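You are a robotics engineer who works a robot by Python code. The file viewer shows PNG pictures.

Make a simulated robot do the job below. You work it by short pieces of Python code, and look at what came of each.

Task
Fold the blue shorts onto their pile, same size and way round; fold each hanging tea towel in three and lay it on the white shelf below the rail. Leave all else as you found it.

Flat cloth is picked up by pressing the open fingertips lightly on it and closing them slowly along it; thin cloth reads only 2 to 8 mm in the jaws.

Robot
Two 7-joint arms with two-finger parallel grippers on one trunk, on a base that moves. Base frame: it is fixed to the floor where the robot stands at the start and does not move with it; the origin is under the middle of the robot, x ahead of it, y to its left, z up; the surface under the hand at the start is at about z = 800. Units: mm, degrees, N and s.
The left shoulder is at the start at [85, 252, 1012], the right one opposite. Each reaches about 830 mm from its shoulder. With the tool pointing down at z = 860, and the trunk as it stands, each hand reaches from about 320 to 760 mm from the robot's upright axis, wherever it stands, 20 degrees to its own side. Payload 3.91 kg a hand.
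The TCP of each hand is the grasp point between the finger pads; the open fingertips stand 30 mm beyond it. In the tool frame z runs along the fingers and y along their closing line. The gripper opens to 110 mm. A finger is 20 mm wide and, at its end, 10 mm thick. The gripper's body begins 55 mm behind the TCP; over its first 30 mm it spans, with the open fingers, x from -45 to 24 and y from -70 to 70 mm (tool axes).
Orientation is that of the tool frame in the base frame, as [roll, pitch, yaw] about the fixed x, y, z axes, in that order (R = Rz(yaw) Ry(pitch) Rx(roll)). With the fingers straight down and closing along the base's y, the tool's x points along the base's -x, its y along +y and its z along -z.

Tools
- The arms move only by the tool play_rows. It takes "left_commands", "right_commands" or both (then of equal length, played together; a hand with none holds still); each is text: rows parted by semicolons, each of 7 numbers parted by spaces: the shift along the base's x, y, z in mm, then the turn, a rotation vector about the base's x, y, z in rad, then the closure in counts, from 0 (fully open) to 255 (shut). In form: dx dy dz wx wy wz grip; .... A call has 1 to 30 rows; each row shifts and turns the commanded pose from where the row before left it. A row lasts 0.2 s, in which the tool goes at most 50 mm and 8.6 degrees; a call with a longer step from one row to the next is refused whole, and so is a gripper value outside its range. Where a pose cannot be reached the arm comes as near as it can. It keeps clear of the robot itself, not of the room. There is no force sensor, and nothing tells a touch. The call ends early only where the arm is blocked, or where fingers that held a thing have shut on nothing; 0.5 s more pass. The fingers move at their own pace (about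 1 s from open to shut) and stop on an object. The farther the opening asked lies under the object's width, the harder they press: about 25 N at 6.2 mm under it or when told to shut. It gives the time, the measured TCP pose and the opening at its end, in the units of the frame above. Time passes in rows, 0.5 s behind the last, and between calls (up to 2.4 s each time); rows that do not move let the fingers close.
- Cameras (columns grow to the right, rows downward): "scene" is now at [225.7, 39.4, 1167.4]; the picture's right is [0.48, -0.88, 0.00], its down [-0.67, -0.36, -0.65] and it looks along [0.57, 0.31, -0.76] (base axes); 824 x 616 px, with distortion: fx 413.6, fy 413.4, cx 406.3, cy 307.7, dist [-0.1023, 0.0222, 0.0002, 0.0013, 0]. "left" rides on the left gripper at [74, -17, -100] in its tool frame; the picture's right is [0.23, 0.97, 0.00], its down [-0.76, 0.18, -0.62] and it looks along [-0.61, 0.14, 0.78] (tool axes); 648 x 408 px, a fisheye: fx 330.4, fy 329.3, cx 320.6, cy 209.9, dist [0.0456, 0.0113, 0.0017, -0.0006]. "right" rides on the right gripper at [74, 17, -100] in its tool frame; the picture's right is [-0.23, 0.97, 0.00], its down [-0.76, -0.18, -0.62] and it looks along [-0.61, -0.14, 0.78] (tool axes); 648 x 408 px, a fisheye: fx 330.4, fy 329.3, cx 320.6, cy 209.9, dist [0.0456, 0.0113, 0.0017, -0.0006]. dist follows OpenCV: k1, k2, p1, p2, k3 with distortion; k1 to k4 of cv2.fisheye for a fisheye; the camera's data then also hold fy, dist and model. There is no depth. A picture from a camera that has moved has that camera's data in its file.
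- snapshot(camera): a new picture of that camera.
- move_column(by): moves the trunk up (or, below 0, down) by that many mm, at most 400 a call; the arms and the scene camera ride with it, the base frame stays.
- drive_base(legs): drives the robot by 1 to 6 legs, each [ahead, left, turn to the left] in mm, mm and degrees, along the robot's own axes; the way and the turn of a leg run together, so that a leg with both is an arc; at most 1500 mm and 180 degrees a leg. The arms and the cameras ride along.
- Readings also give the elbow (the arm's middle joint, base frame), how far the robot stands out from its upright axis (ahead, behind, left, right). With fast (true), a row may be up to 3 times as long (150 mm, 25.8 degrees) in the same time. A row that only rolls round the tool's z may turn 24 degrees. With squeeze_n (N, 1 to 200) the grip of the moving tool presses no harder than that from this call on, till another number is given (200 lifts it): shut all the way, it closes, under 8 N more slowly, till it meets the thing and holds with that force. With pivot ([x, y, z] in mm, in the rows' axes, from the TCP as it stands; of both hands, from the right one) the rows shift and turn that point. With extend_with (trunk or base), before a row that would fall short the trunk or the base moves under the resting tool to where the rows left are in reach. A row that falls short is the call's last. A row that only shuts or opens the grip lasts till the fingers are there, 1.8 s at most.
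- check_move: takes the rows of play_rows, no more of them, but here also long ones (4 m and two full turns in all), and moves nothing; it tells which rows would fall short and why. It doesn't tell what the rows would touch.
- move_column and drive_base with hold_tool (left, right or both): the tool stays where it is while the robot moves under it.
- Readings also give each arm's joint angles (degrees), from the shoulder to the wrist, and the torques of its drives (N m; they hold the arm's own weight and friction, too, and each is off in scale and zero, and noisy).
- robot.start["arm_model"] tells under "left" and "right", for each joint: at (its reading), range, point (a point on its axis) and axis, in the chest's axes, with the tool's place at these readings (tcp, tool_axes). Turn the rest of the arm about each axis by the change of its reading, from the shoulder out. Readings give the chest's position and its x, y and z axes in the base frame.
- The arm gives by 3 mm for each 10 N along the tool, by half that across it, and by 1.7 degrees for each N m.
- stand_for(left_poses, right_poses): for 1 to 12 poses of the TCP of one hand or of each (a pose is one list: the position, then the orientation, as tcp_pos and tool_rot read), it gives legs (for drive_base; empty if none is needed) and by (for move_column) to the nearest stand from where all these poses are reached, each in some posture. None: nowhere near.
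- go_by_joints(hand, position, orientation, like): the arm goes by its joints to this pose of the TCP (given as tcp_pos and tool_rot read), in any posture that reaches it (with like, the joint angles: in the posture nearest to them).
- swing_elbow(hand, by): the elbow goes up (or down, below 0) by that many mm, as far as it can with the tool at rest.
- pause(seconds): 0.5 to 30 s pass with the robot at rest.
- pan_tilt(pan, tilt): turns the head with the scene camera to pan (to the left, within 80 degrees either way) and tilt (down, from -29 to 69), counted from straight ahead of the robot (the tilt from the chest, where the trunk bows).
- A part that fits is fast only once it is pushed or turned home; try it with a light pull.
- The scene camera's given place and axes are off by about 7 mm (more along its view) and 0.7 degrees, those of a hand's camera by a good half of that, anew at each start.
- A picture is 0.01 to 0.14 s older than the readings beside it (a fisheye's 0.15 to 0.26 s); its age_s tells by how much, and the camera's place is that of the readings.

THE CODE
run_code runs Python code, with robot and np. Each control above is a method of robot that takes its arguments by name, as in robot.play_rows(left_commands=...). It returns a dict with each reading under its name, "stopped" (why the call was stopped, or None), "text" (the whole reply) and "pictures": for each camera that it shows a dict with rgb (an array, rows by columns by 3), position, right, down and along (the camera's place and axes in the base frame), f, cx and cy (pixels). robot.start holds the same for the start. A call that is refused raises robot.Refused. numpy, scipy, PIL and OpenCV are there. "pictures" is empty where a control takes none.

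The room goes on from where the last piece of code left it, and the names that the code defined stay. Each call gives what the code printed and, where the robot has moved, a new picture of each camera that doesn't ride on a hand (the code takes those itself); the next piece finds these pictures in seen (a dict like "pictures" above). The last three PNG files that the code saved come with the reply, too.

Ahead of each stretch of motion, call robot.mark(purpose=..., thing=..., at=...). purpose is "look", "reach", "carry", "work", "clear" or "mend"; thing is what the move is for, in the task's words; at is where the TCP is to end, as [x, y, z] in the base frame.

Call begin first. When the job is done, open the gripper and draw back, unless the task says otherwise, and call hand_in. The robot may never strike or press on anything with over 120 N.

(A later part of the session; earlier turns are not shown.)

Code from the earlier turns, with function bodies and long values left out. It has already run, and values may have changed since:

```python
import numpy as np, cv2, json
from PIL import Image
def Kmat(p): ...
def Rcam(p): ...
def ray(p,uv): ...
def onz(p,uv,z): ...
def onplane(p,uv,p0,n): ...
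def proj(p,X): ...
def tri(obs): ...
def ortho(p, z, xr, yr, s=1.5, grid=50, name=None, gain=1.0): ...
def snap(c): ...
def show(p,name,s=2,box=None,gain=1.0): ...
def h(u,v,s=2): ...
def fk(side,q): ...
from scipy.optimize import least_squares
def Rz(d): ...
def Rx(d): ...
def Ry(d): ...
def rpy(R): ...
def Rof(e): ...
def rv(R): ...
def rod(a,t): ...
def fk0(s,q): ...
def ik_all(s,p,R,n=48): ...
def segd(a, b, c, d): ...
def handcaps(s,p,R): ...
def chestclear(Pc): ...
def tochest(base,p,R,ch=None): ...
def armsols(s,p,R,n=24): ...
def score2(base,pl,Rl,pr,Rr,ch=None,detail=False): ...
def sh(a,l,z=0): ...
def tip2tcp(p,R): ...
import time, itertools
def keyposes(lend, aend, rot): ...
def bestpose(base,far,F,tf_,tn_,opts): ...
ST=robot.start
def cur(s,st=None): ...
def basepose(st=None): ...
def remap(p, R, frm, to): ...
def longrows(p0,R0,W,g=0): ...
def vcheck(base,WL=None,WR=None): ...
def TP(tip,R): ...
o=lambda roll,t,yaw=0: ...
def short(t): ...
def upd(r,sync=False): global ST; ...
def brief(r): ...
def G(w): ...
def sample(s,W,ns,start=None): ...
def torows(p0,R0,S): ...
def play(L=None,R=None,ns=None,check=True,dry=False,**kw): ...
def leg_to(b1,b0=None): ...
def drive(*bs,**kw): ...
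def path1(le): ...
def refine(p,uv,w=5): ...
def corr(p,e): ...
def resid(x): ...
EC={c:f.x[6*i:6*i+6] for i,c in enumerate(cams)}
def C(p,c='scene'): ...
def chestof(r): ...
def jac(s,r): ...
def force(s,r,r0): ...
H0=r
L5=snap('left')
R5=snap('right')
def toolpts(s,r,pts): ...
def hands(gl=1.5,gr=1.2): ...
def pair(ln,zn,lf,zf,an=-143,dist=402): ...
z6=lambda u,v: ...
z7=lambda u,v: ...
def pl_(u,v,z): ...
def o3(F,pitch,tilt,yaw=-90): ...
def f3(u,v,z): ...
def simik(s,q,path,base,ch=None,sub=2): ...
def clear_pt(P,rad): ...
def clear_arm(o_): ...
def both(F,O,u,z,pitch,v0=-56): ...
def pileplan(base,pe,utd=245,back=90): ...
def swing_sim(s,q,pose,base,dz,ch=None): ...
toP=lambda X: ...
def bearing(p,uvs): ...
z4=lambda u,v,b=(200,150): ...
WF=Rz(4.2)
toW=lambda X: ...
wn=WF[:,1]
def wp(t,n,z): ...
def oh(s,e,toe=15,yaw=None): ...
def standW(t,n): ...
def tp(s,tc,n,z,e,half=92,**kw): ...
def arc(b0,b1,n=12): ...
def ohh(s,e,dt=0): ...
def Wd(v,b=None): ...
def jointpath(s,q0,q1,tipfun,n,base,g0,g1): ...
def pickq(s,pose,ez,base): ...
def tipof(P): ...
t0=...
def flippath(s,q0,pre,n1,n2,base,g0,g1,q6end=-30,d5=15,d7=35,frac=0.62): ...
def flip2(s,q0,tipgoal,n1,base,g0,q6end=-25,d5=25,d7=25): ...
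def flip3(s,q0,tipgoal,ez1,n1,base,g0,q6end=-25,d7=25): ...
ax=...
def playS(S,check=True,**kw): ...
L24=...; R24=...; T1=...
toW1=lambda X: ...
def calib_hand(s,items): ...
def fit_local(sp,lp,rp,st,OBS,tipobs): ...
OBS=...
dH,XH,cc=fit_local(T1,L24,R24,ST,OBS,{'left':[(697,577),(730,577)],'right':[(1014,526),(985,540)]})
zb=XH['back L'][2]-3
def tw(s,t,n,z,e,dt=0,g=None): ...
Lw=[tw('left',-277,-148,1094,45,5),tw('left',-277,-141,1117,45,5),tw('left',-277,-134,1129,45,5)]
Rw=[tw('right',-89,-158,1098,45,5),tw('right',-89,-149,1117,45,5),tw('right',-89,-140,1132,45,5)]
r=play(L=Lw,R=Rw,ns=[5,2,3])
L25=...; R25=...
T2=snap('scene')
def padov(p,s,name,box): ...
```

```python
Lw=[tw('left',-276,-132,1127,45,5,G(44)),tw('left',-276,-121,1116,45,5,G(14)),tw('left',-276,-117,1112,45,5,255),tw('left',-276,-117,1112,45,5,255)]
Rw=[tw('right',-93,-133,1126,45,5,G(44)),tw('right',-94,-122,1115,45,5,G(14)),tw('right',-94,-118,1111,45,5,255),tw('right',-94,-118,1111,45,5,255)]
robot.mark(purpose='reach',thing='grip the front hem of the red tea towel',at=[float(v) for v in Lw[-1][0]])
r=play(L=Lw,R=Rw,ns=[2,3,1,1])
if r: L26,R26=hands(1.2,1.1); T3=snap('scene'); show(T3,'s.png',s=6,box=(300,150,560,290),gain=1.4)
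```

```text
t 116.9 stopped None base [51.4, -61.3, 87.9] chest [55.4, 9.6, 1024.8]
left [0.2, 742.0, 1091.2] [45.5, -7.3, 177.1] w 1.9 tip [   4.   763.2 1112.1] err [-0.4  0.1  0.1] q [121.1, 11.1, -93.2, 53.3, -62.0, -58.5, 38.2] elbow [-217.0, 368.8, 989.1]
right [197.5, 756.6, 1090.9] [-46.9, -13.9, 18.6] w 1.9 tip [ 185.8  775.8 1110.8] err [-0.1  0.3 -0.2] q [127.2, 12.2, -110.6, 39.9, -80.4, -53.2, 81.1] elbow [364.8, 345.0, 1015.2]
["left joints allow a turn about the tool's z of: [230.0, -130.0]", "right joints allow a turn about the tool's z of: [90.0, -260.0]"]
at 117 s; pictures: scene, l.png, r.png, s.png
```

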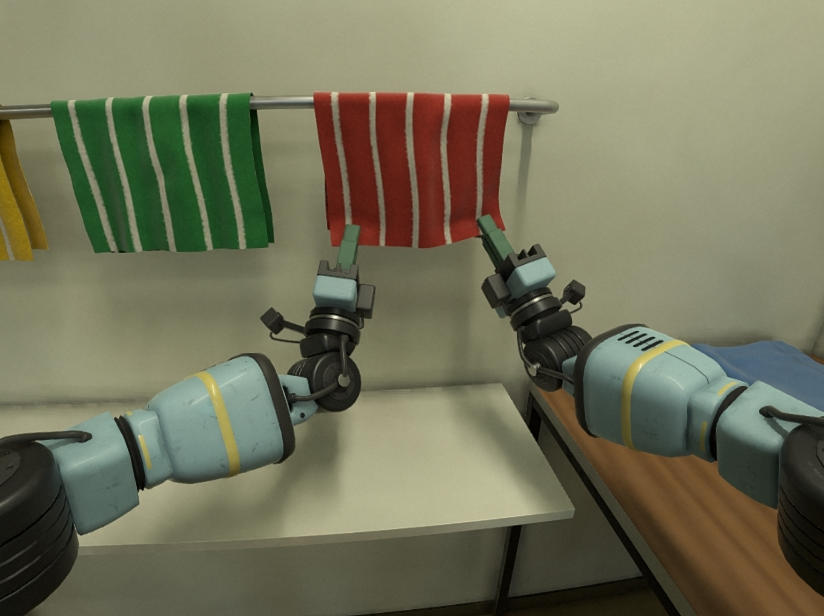

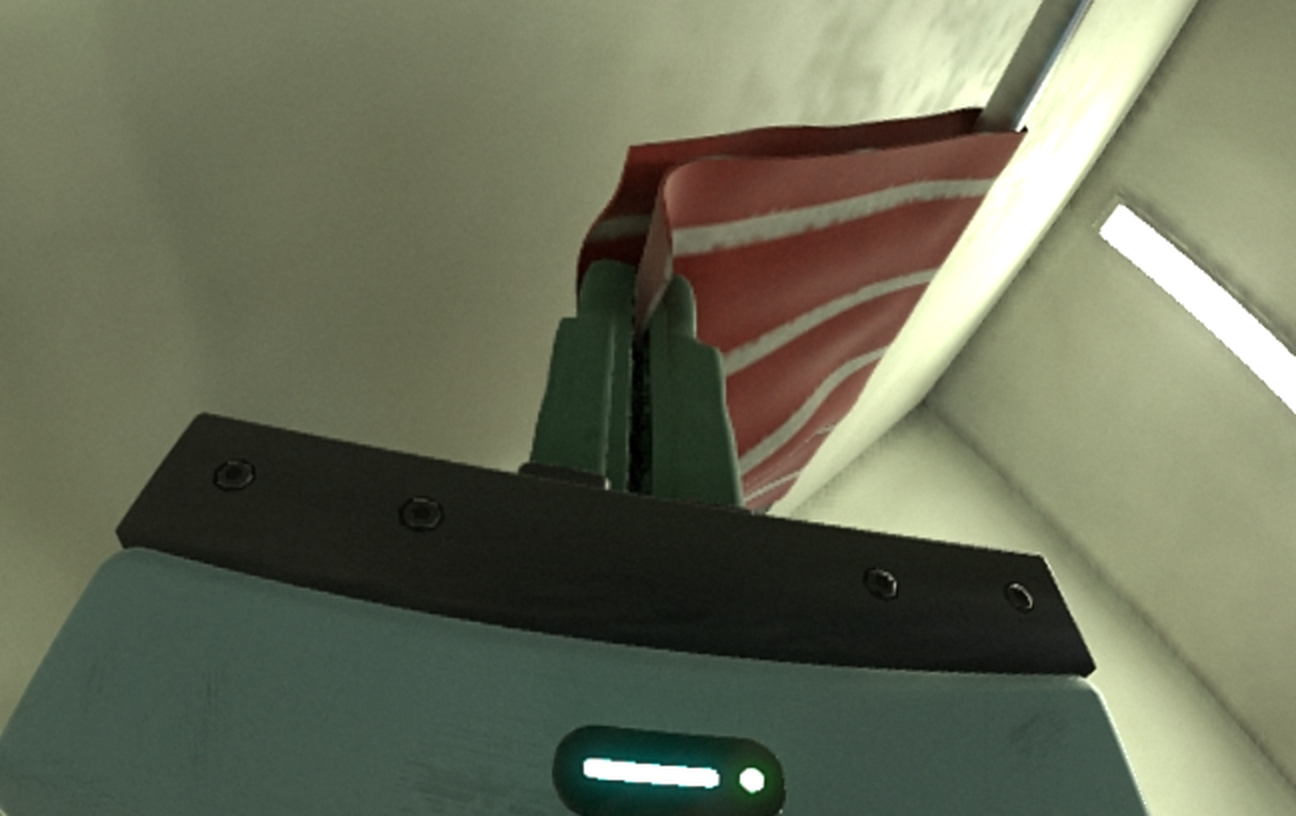

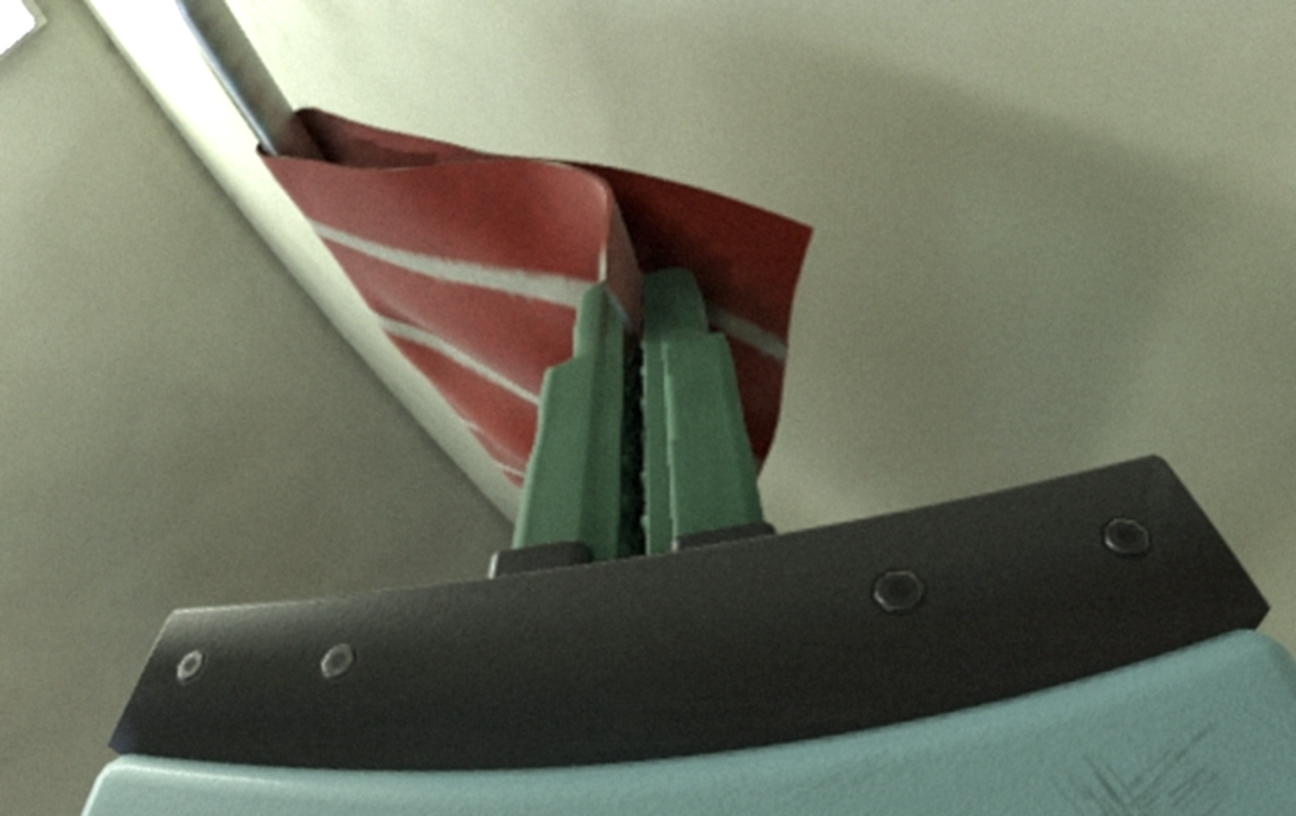

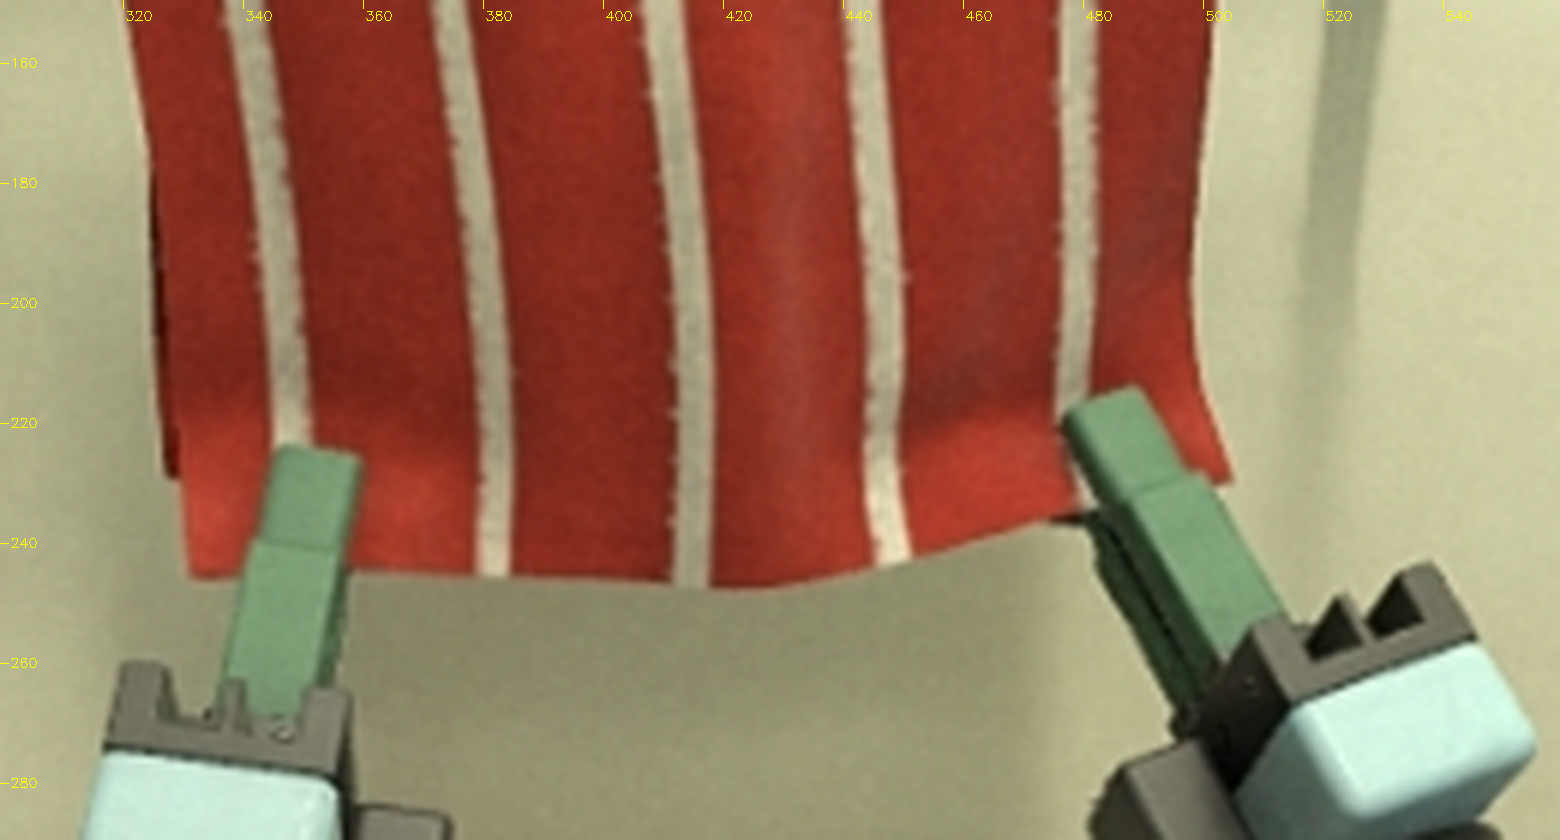

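```python
HOLD=dict(tc=-185,half=94,dt={'left':3,'right':-2},off={'left':np.array([-3,3,9.]),'right':np.array([-1.5,0,-1.])})
def two(n,z,e,g=255,half=None,dtc=0):
    out=[]
    for s,sg in (('left',-1),('right',1)):
        d=HOLD['off'][s]; out.append(tw(s,HOLD['tc']+dtc+sg*(half or HOLD['half'])+d[0],n+d[1],z+d[2],e,HOLD['dt'][s],g))
    return out
def test(seq,ns,base=None):
    W=[two(*k_) for k_ in seq]; b=basepose() if base is None else base
    print(vcheck(None,[w[0][:2] for w in W],[w[1][:2] for w in W])[:400])
    for i,s in enumerate(('left','right')):
        x=simik(s,ST[s+'_joint angles'],sample(s,[w[i] for w in W],ns),b,sub=0); idx=np.cumsum(ns)-1
        print(s,'lim',clear_arm(x)['lim'],'elbows',[toW(x[j][1]).astype(int).tolist() for j in idx])
def go(seq,ns,**kw):
    W=[two(*k_) for k_ in seq]; return play(L=[w[0] for w in W],R=[w[1] for w in W],ns=ns,**kw)
for top in [(-420,1300,-12),(-410,1370,-5),(-440,1330,-15)]:
    print(top); test([(-200,1135,35),(-320,1210,12),top,(-130,1190,-10),(-280,1030,-20),(-130,900,-30),(-255,790,-40)],[5,5,5,9,6,6,6])
```

```text
(-420, 1300, -12)
left hand would fall short: row 3 (row 3: the arm would meet the robot's body; short by 28.0 mm and 5.0 degrees; another posture of the arm reaches the last pose; with extend_with the robot looks for a place from which the rows are in reach)
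left lim 12 elbows [[-607, -505, 1010], [-625, -520, 1093], [-580, -553, 1193], [-545, -507, 1096], [-620, -508, 1019], [-570, -500, 975], [-617, -521, 919]]
right lim -21 elbows [[156, -609, 1044], [213, -702, 1151], [196, -797, 1243], [85, -617, 1175], [194, -674, 1143], [84, -582, 1095], [158, -613, 1058]]
(-410, 1370, -5)
left hand would fall short: row 3 (row 3: the arm would meet the robot's body; short by 46.0 mm and 4.0 degrees; another posture of the arm reaches the last pose; with extend_with the robot looks for a place from which the rows are in reach)
left lim 9 elbows [[-607, -505, 1010], [-625, -520, 1093], [-573, -570, 1217], [-545, -507, 1097], [-621, -508, 1021], [-570, -500, 976], [-618, -521, 920]]
right lim -22 elbows [[156, -609, 1044], [213, -702, 1151], [178, -795, 1258], [85, -617, 1176], [194, -675, 1144], [83, -582, 1097], [158, -612, 1059]]
(-440, 1330, -15)
left hand would fall short: row 3, 4 (row 3: the arm would meet the robot's body; short by 62.0 mm and 10.0 degrees; another posture of the arm reaches the last pose; with extend_with the robot looks for a place from which the rows are in reach)
left lim 9 elbows [[-607, -505, 1010], [-625, -520, 1093], [-567, -568, 1216], [-545, -507, 1095], [-620, -508, 1018], [-569, -500, 974], [-617, -521, 917]]
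right lim -25 elbows [[156, -609, 1044], [213, -702, 1151], [186, -809, 1256], [84, -618, 1177], [193, -675, 1146], [82, -582, 1098], [157, -612, 1060]]
at 117 s; pictures: scene
```

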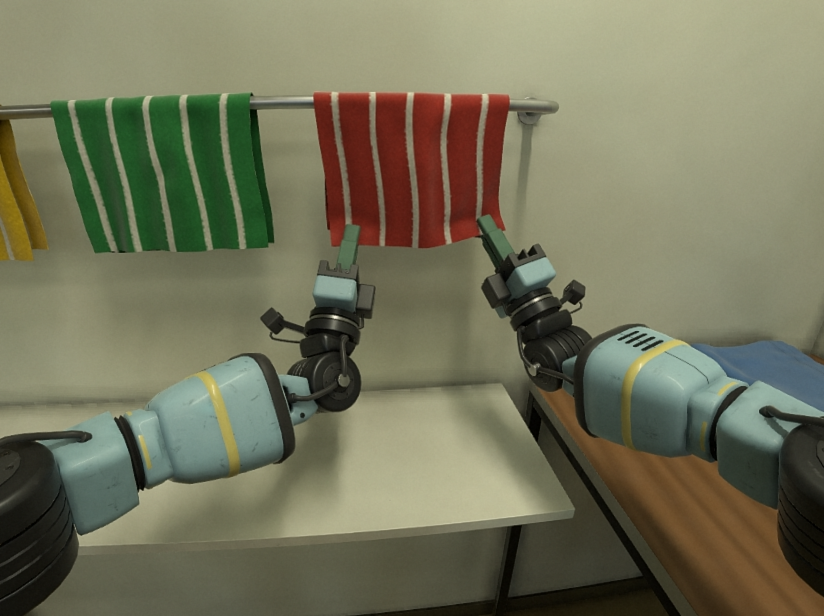

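```python
for top in [(-405,1260,-22),(-400,1250,-15),(-390,1250,-15)]:
    W=[two(*k_) for k_ in [(-200,1135,35),(-315,1190,12),top]]
    t=vcheck(None,[w[0][:2] for w in W],[w[1][:2] for w in W]); print(top,t[:120])
    if 'every row' in t: break
robot.mark(purpose='carry',thing='red tea towel off the rail',at=[float(v) for v in W[-1][0][0]])
r=go([(-200,1135,35),(-315,1190,12),top],[5,5,8])
if r: L27,R27=hands(1.2,1.1)
```

```text
(-405, 1260, -22) left hand would fall short: row 3 (row 3: the arm would meet the robot's body; short by 4.0 mm and 1.0 degrees; the last
(-400, 1250, -15) every row is in reach
t 121.0 stopped None base [51.4, -61.3, 87.9] chest [55.4, 9.5, 1024.6]
left [14.4, 454.1, 1266.1] [104.6, 2.9, 172.4] w 1.9 tip [  18.6  482.8 1258.5] err [-0.3 -0.6 -0.5] q [152.0, 21.6, -61.6, 108.4, 50.5, -101.4, -19.2] elbow [-282.0, 318.1, 1171.2]
right [217.0, 466.5, 1256.9] [-104.7, 3.2, 16.8] w 1.9 tip [ 208.2  494.2 1249.3] err [ 0.2 -0.1  0.3] q [159.3, 45.7, -74.4, 113.1, 68.2, -70.3, -29.5] elbow [533.9, 210.9, 1161.9]
["left joints allow a turn about the tool's z of: [90.0, -200.0]", "right joints allow a turn about the tool's z of: [240.0, -140.0]"]
at 122 s; pictures: scene, l.png, r.png
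```

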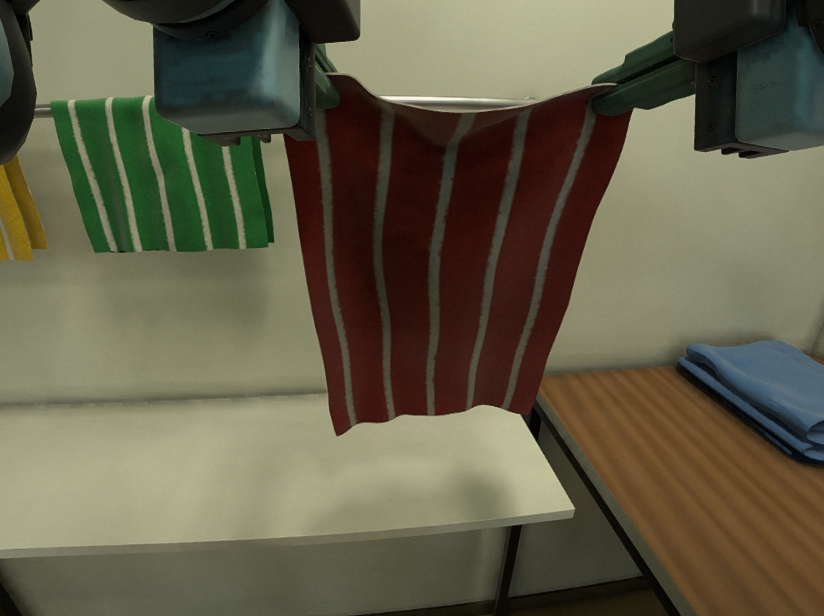

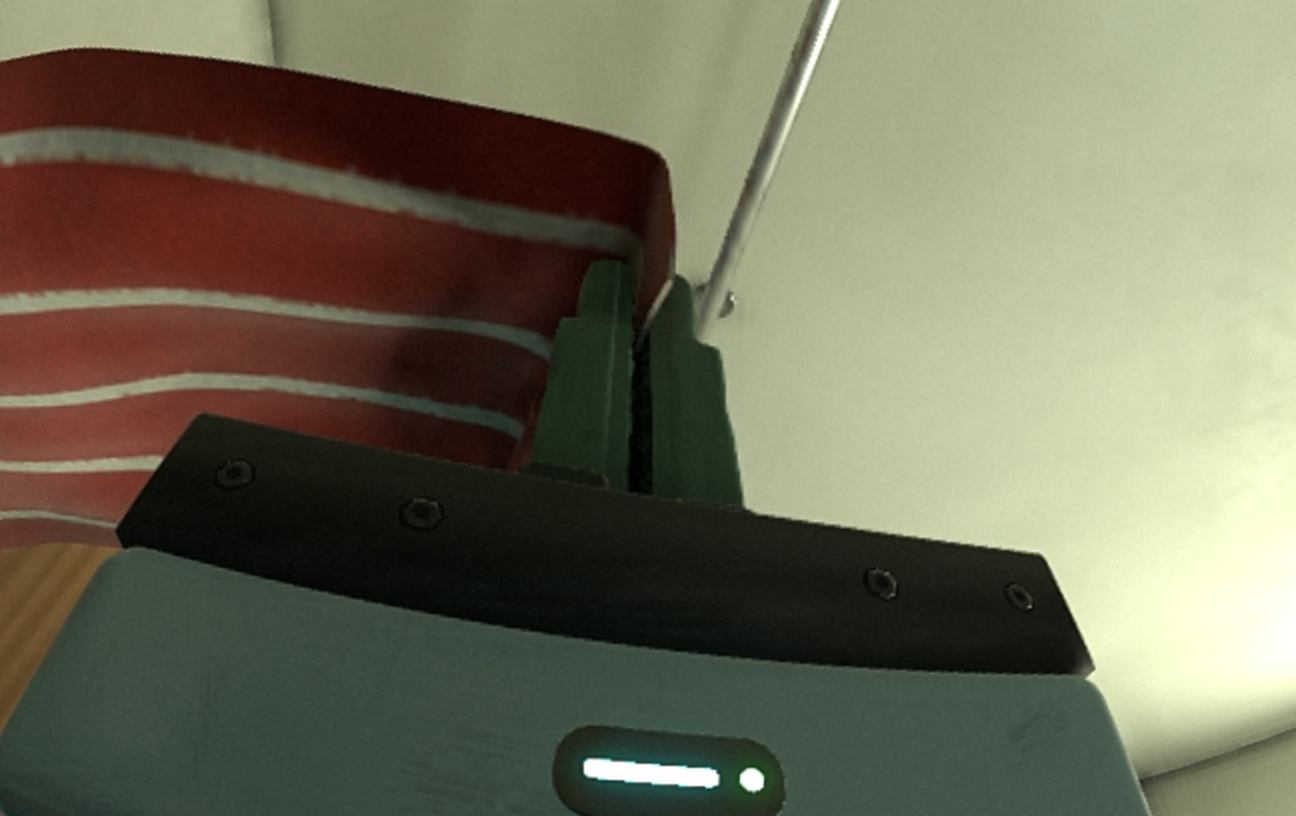

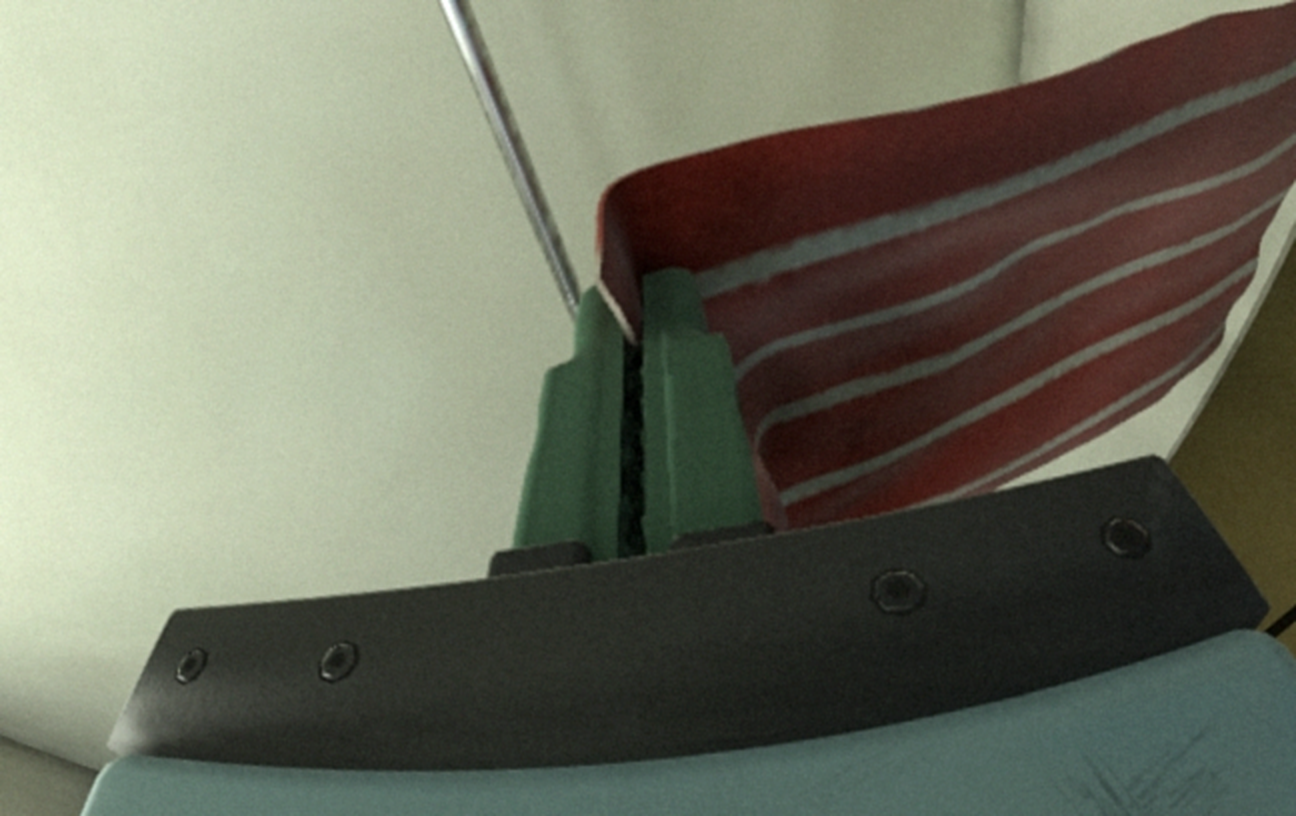

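```python
T4=snap('scene'); show(T4,'s.png',gain=1.4); R28=snap('right'); show(R28,'r.png',gain=1.3); L28=snap('left'); show(L28,'l.png',gain=1.3)
cT=C(T4)
for n_ in (-400,-385,-370):
    print(n_,toW(onplane(cT,[[338,436],[527,414],[431,415],[284,140],[632,112]],wp(0,n_,0),wn)).tolist())
```

```text
-400 [[-287.0, -400.0, 978.0], [-116.0, -400.0, 990.0], [-205.0, -400.0, 996.0], [-308.0, -400.0, 1221.0], [-67.0, -400.0, 1243.0]]
-385 [[-289.0, -385.0, 966.0], [-109.0, -385.0, 978.0], [-202.0, -385.0, 984.0], [-311.0, -385.0, 1221.0], [-57.0, -385.0, 1245.0]]
-370 [[-290.0, -370.0, 953.0], [-102.0, -370.0, 966.0], [-200.0, -370.0, 973.0], [-314.0, -370.0, 1221.0], [-48.0, -370.0, 1246.0]]
at 127 s; pictures: s.png, r.png, l.png
```

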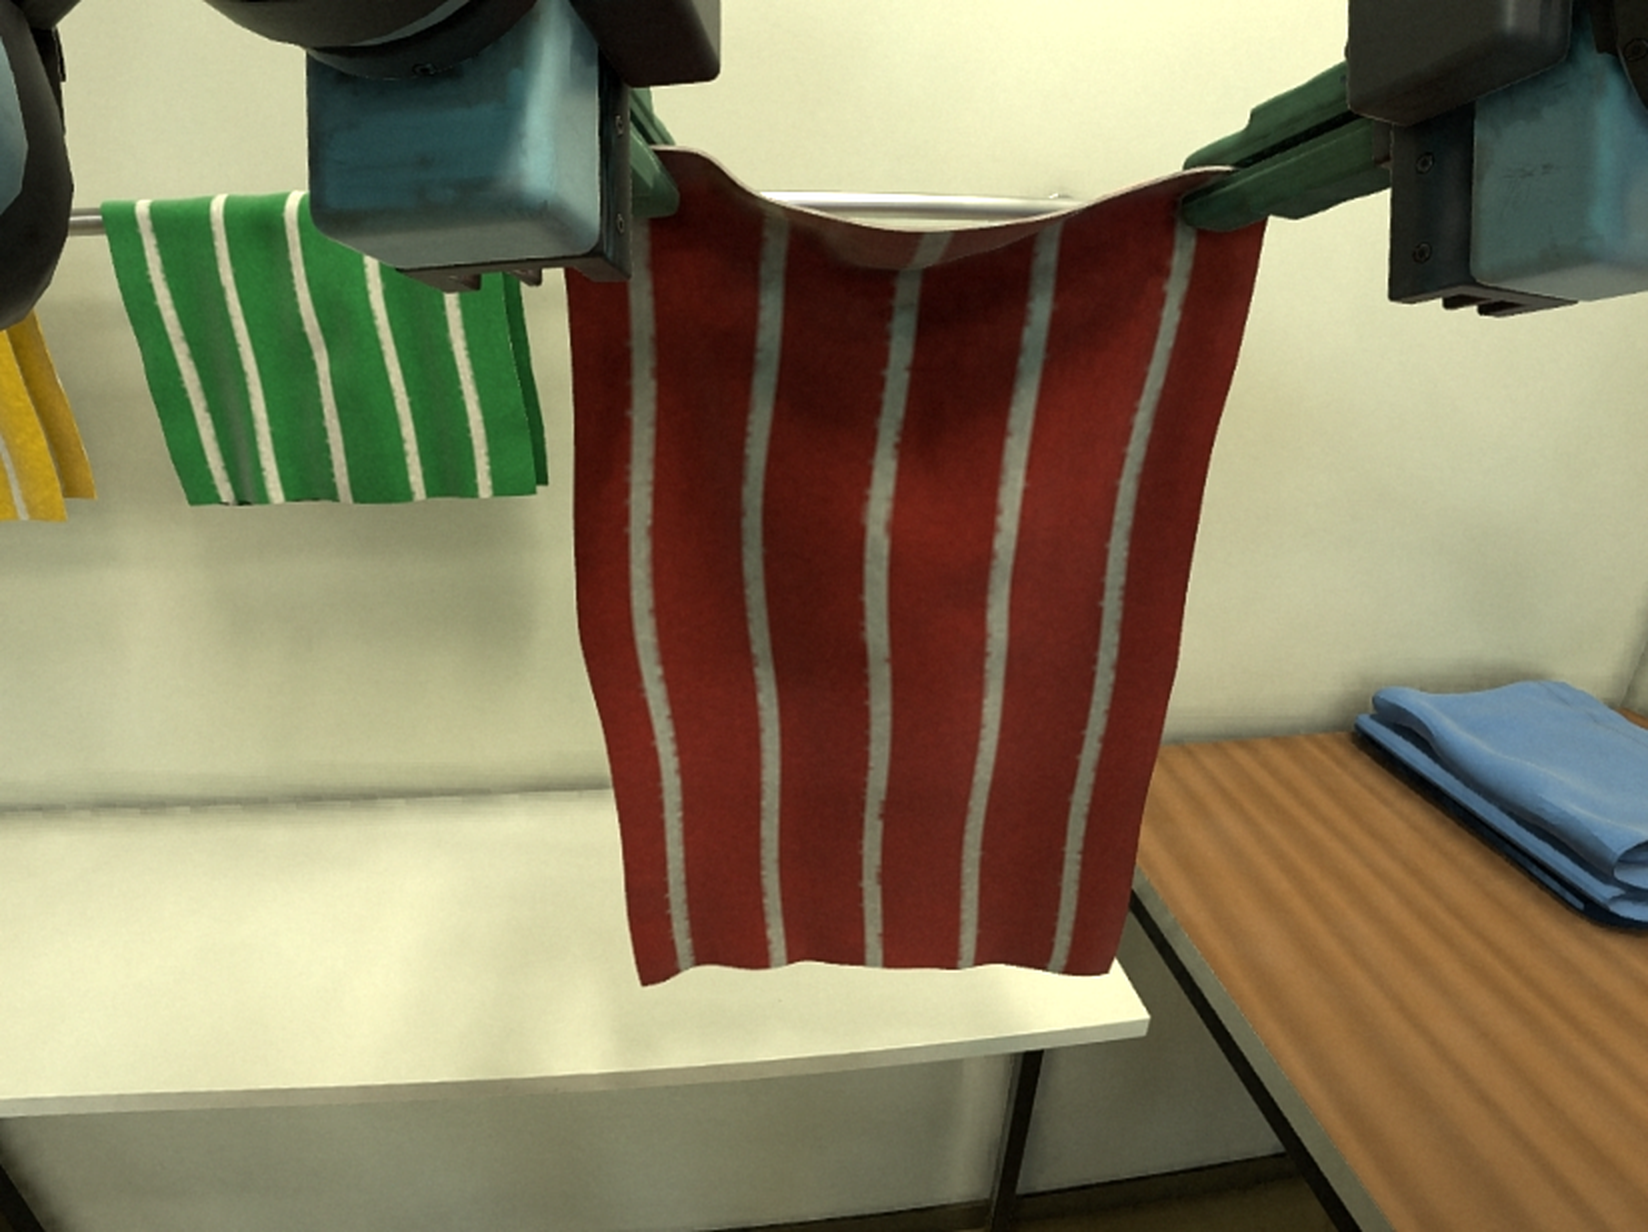

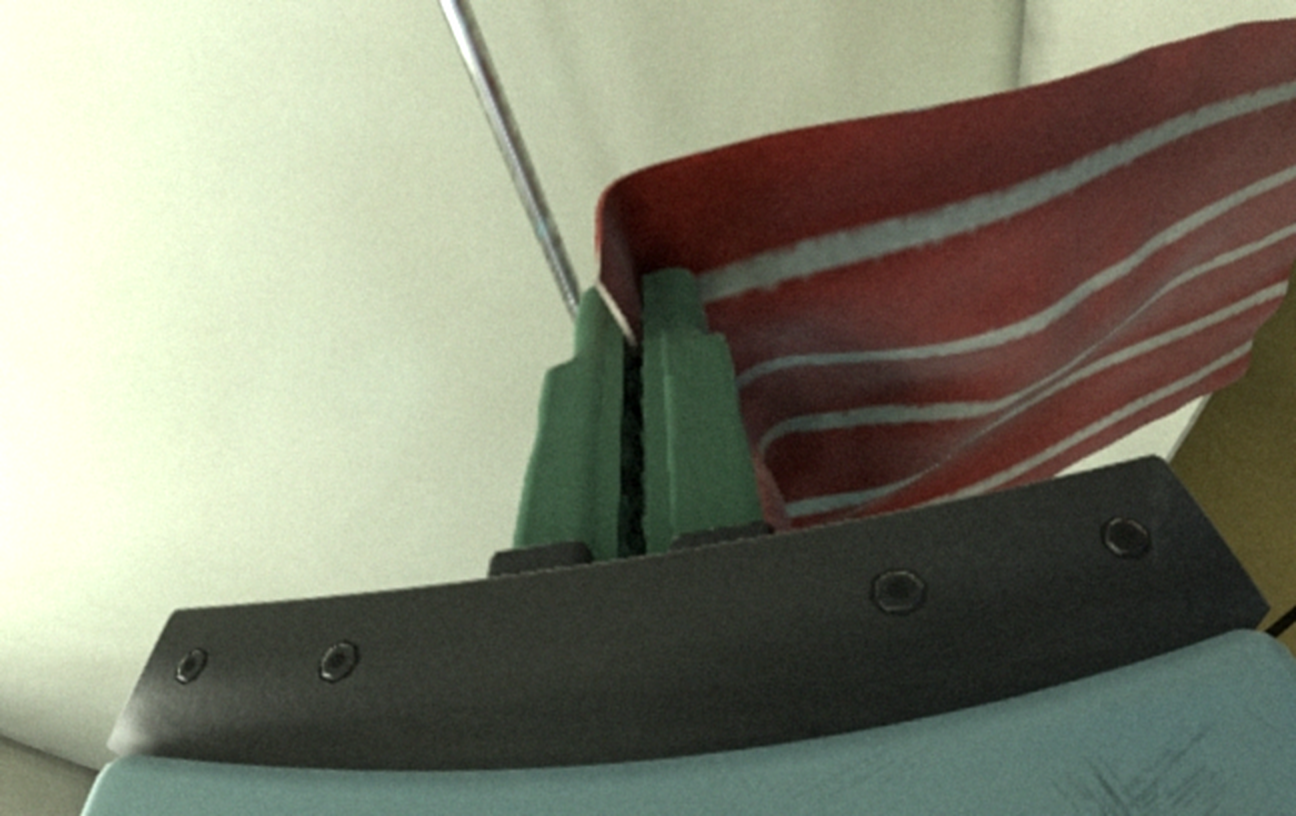

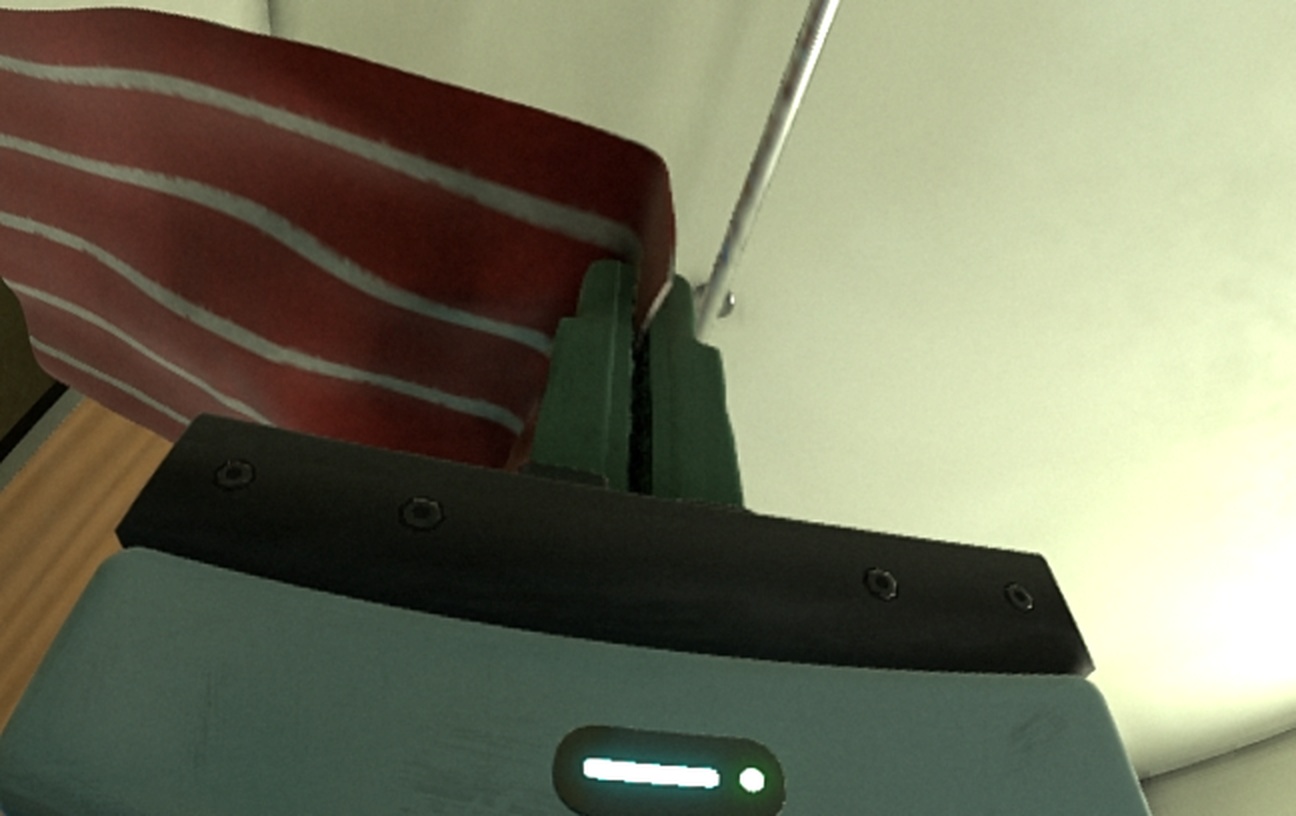

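```python
def redmask(p,col='red'):
    im=p['rgb'].astype(float); r_,g_,b_=im[...,0],im[...,1],im[...,2]
    if col=='red': return (r_>1.7*g_+8)&(r_>1.7*b_)
    if col=='green': return (g_>1.5*r_+8)&(g_>1.4*b_)
    return (r_>2.0*b_+10)&(g_>1.6*b_+5)
for i in range(8):
    rr=robot.snapshot(camera='scene'); m=redmask(rr['pictures']['scene']); print(rr.get('time_s'),[int(np.nonzero(m[:,c])[0].max()) for c in (355,410,460,510)])
T4=rr['pictures']['scene']
def drape(path,L=390,Leg=22,mu=0.6,N=78,steps_per=30,keep=False):
    """path: list of (x,z,e); x toward wall. quasi-static strip, clamped at hand. returns shapes at waypoints"""
    ds=L/N; B=Leg**3; th=np.full(N,-np.pi/2); kc=40.; out=[]
    Tm=np.tril(np.ones((N,N))); D=np.eye(N)-np.eye(N,k=-1); Kb=B/ds*D.T@D
    def pos(th,hx,hz): return hx+ds*np.cumsum(np.cos(th)),hz+ds*np.cumsum(np.sin(th))
    hp=np.array(path[0],float); x0,z0=pos(th,*hp[:2]); fn=np.zeros(N); lv=[]
    for wi,w in enumerate(path):
        w=np.array(w,float); ns=max(3,int(np.linalg.norm(w[:2]-hp[:2])/3)); a=hp.copy()
        for k_ in range(1,ns+1):
            hp=a+(w-a)*k_/ns; e0=np.zeros(N); e0[0]=np.radians(hp[2]); cd=0.02*ds/3
            for outer in range(2):
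              def E(th):
                x,z=pos(th,*hp[:2]); d=D@th-e0; pen=np.minimum(z,0)
                return .5*B/ds*d@d+ds*z.sum()+.5*kc*pen@pen+mu*fn@np.sqrt((x-x0)**2+.01)+.5*cd*(((x-x0)**2).sum()+((z-z0)**2).sum())
              for it in range(25):
                x,z=pos(th,*hp[:2]); s,c=np.sin(th),np.cos(th); q=np.sqrt((x-x0)**2+.01)
                gx=mu*fn*(x-x0)/q+cd*(x-x0); gz=ds+kc*np.minimum(z,0)+cd*(z-z0)
                Gx=np.cumsum(gx[::-1])[::-1]; Gz=np.cumsum(gz[::-1])[::-1]
                g=B/ds*D.T@(D@th-e0)+ds*(-s*Gx+c*Gz)
                hx=np.cumsum((mu*fn/q+cd)[::-1])[::-1]; hz=np.cumsum((kc*(z<0)+cd)[::-1])[::-1]
                M=np.maximum.outer(np.arange(N),np.arange(N))
                H=Kb+ds*ds*(np.outer(s,s)*hx[M]+np.outer(c,c)*hz[M])+np.diag(np.maximum(ds*(-c*Gx-s*Gz),0))
                d=-np.linalg.solve(H,g); e=E(th); al=1
                while al>1e-3 and E(th+al*d)>e: al/=2
                th=th+al*d
                if np.abs(al*d).max()<2e-4: break
              x,z=pos(th,*hp[:2]); fn=np.minimum(-kc*np.minimum(z,0),6*ds)
            x0,z0=x,z
        out.append((np.r_[hp[0],x],np.r_[hp[1],z]))
    return out
def folds(x):
    d=np.sign(np.diff(x)); ex=[x[i+1] for i in range(3,len(d)-1) if d[i]!=d[i+1]]; return np.round([x[0]]+ex+[x[-1]])
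import matplotlib; matplotlib.use('Agg'); import matplotlib.pyplot as plt
path=[(0,400,-15),(-15,380,-15),(-60,335,-15),(-135,260,-18),(-140,225,-20),(-70,170,-22),(15,135,-25),(20,105,-28),(-40,55,-35),(-108,14,-40)]
fig,ax=plt.subplots(1,3,figsize=(15,9)); t0=time.time()
for a,Leg in zip(ax,(14,20,28)):
    sh_=drape(path,Leg=Leg)
    for x,z in sh_: a.plot(x,z,lw=.8)
    a.plot(*sh_[-1],'k',lw=2); a.set_aspect('equal'); a.grid(); print(Leg,folds(sh_[-1][0]),sh_[-1][1].max().round(),time.time()-t0)
plt.tight_layout(); plt.savefig('p.png',dpi=80)
```

```text
None [494, 492, 493, 490]
None [494, 492, 493, 490]
None [494, 492, 493, 490]
None [494, 492, 493, 490]
None [494, 492, 493, 490]
None [494, 492, 493, 490]
None [495, 492, 493, 490]
None [494, 492, 493, 490]
Traceback (most recent call last):
  File "code67", line 42, in <module>
    import matplotlib; matplotlib.use('Agg'); import matplotlib.pyplot as plt
    ^^^^^^^^^^^^^^^^^
ModuleNotFoundError: No module named 'matplotlib'
at 127 s; pictures: none, as the robot has not moved
```

```python
cT=C(T4); cl=C(L28,'left'); cr=C(R28,'right')
for n_ in (-400,-390,-380):
    print(n_,toW(onplane(cT,[h(642,986),h(1108,974),h(873,967)],wp(0,n_,0),wn)).tolist())
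for nm,obs in [('botR',[(cT,h(1108,974)),(cl,h(43,368))]),('botL',[(cT,h(642,986)),(cr,h(1243,376))]),('s1',[(cT,h(686,968)),(cr,h(1251,345))]),('s5',[(cT,h(1057,973)),(cl,h(32,343))])]:
    X,e=tri(obs); print(nm,toW(X),e)
def plot2(shs,name,xr=(-200,70),zr=(-10,410),s=2):
    ims=[]
    for sh_ in shs:
        im=np.full((int((zr[1]-zr[0])*s),int((xr[1]-xr[0])*s),3),255,np.uint8)
        for g in range(-200,450,50):
            cv2.line(im,(int((g-xr[0])*s),0),(int((g-xr[0])*s),9999),(225,225,225)); cv2.line(im,(0,int((zr[1]-g)*s)),(9999,int((zr[1]-g)*s)),(225,225,225))
        for i,(x,z) in enumerate(sh_):
            col=(0,0,0) if i==len(sh_)-1 else tuple(int(v) for v in cv2.applyColorMap(np.uint8([[int(255*i/len(sh_))]]),cv2.COLORMAP_JET)[0,0])
            cv2.polylines(im,[np.c_[(x-xr[0])*s,(zr[1]-z)*s].astype(np.int32)],False,col,2 if i==len(sh_)-1 else 1,cv2.LINE_AA)
        ims.append(im)
    Image.fromarray(np.hstack(ims)).save(name)
path=[(0,400,-15),(-15,380,-15),(-60,335,-15),(-135,260,-18),(-140,225,-20),(-70,170,-22),(15,135,-25),(20,105,-28),(-40,55,-35),(-108,14,-40)]
t0=time.time(); shs=[]
for Leg in (14,20,28):
    sh_=drape(path,Leg=Leg); shs.append(sh_); print(Leg,folds(sh_[-1][0]),sh_[-1][1].max().round(),time.time()-t0)
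plot2(shs,'p.png')
```

```text
-400 [[-308.0, -400.0, 911.0], [-74.0, -400.0, 894.0], [-197.0, -400.0, 913.0]]
-390 [[-310.0, -390.0, 900.0], [-68.0, -390.0, 882.0], [-195.0, -390.0, 903.0]]
-380 [[-312.0, -380.0, 889.0], [-62.0, -380.0, 871.0], [-193.0, -380.0, 892.0]]
botR [ -66. -390.  884.] [2.1, 2.1]
botL [-308. -393.  899.] [3.3, 3.3]
s1 [-286. -386.  901.] [4.8, 4.8]
s5 [ -95. -390.  891.] [3.6, 3.6]
14 [-108.   -7. -138.   -1.] 14.0 0.8687984943389893
20 [-108.   -6. -131.    1.] 17.0 1.4565379619598389
28 [-108.   -3. -120.    6.] 25.0 1.936016321182251
at 127 s; pictures: p.png
```

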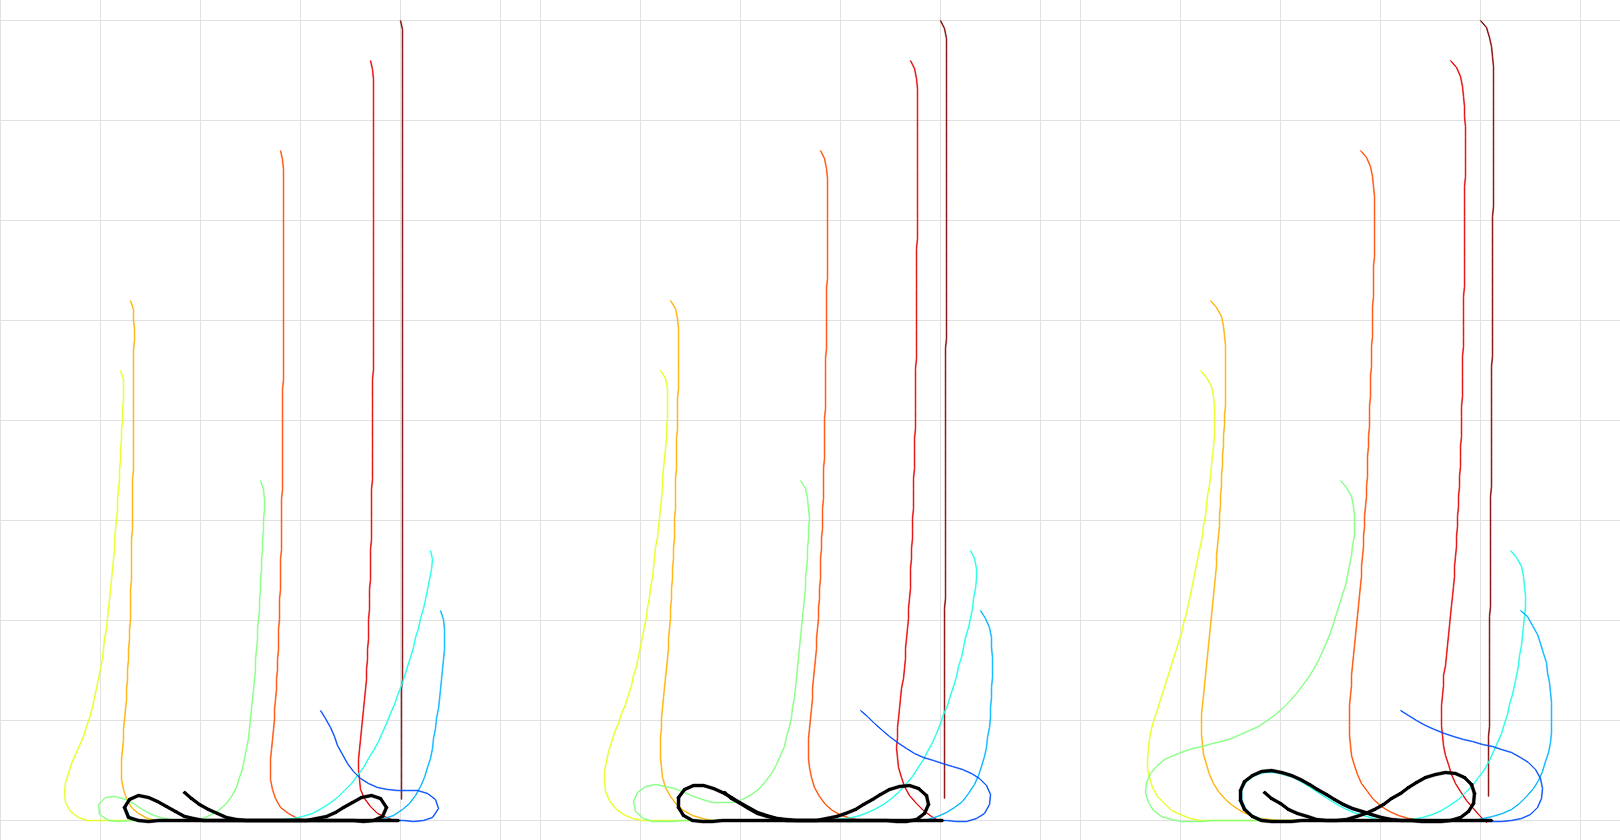

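```python
def zpath(a=0,b=0):
    return [(12,378,-15),(-8,358,-15),(-50,325,-15),(-122,245,-18),(-128,212,-20),(-62,160,-22),(14+a,122+b,-25),(20+a,94+b,-28),(-36,50,-35),(-102,15,-40)]
shs=[]
for Leg in (14,20,28):
    for a,b in [(0,0),(5,5),(0,8)]:
        sh_=drape(zpath(a,b),L=365,Leg=Leg,N=73); print(Leg,a,b,'after1',folds(sh_[3][0]),'after2',folds(sh_[6][0]),'end',folds(sh_[-1][0]))
        if a==0 and b==0: shs.append(sh_)
for mu in (0.3,1.0):
    sh_=drape(zpath(),L=365,Leg=20,N=73,mu=mu); print('mu',mu,folds(sh_[-1][0]))
plot2(shs,'p.png')
```

```text
14 0 0 after1 [-122. -120. -122.    8.] after2 [  14. -125.    8.] end [-102.   -9. -125.    8.]
14 5 5 after1 [-122. -120. -122.    8.] after2 [  19. -121.    8.] end [-102.   -5. -121.    8.]
14 0 8 after1 [-122. -120. -122.    8.] after2 [  14. -121.    8.] end [-102.   -5. -121.    8.]
20 0 0 after1 [-122. -117. -124.    8.] after2 [  14. -119.    9.] end [-102.   -8. -119.    9.]
20 5 5 after1 [-122. -117. -124.    8.] after2 [  19. -115.    9.] end [-102.   -3. -115.    9.]
20 0 8 after1 [-122. -117. -124.    8.] after2 [  14. -115.    9.] end [-102.   -4. -116.    9.]
28 0 0 after1 [-122. -114. -123.   12.] after2 [  14.   23. -107.   13.] end [-102.   -3. -107.   13.]
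28 5 5 after1 [-122. -114. -123.   12.] after2 [  19.   28. -102.   13.] end [-102.    1. -103.   13.]
28 0 8 after1 [-122. -114. -123.   12.] after2 [  14.   23. -102.   13.] end [-102.    1. -103.   13.]
mu 0.3 [-102.   -5. -116.   10.]
mu 1.0 [-102.  -10. -122.    8.]
at 127 s; pictures: p.png
```

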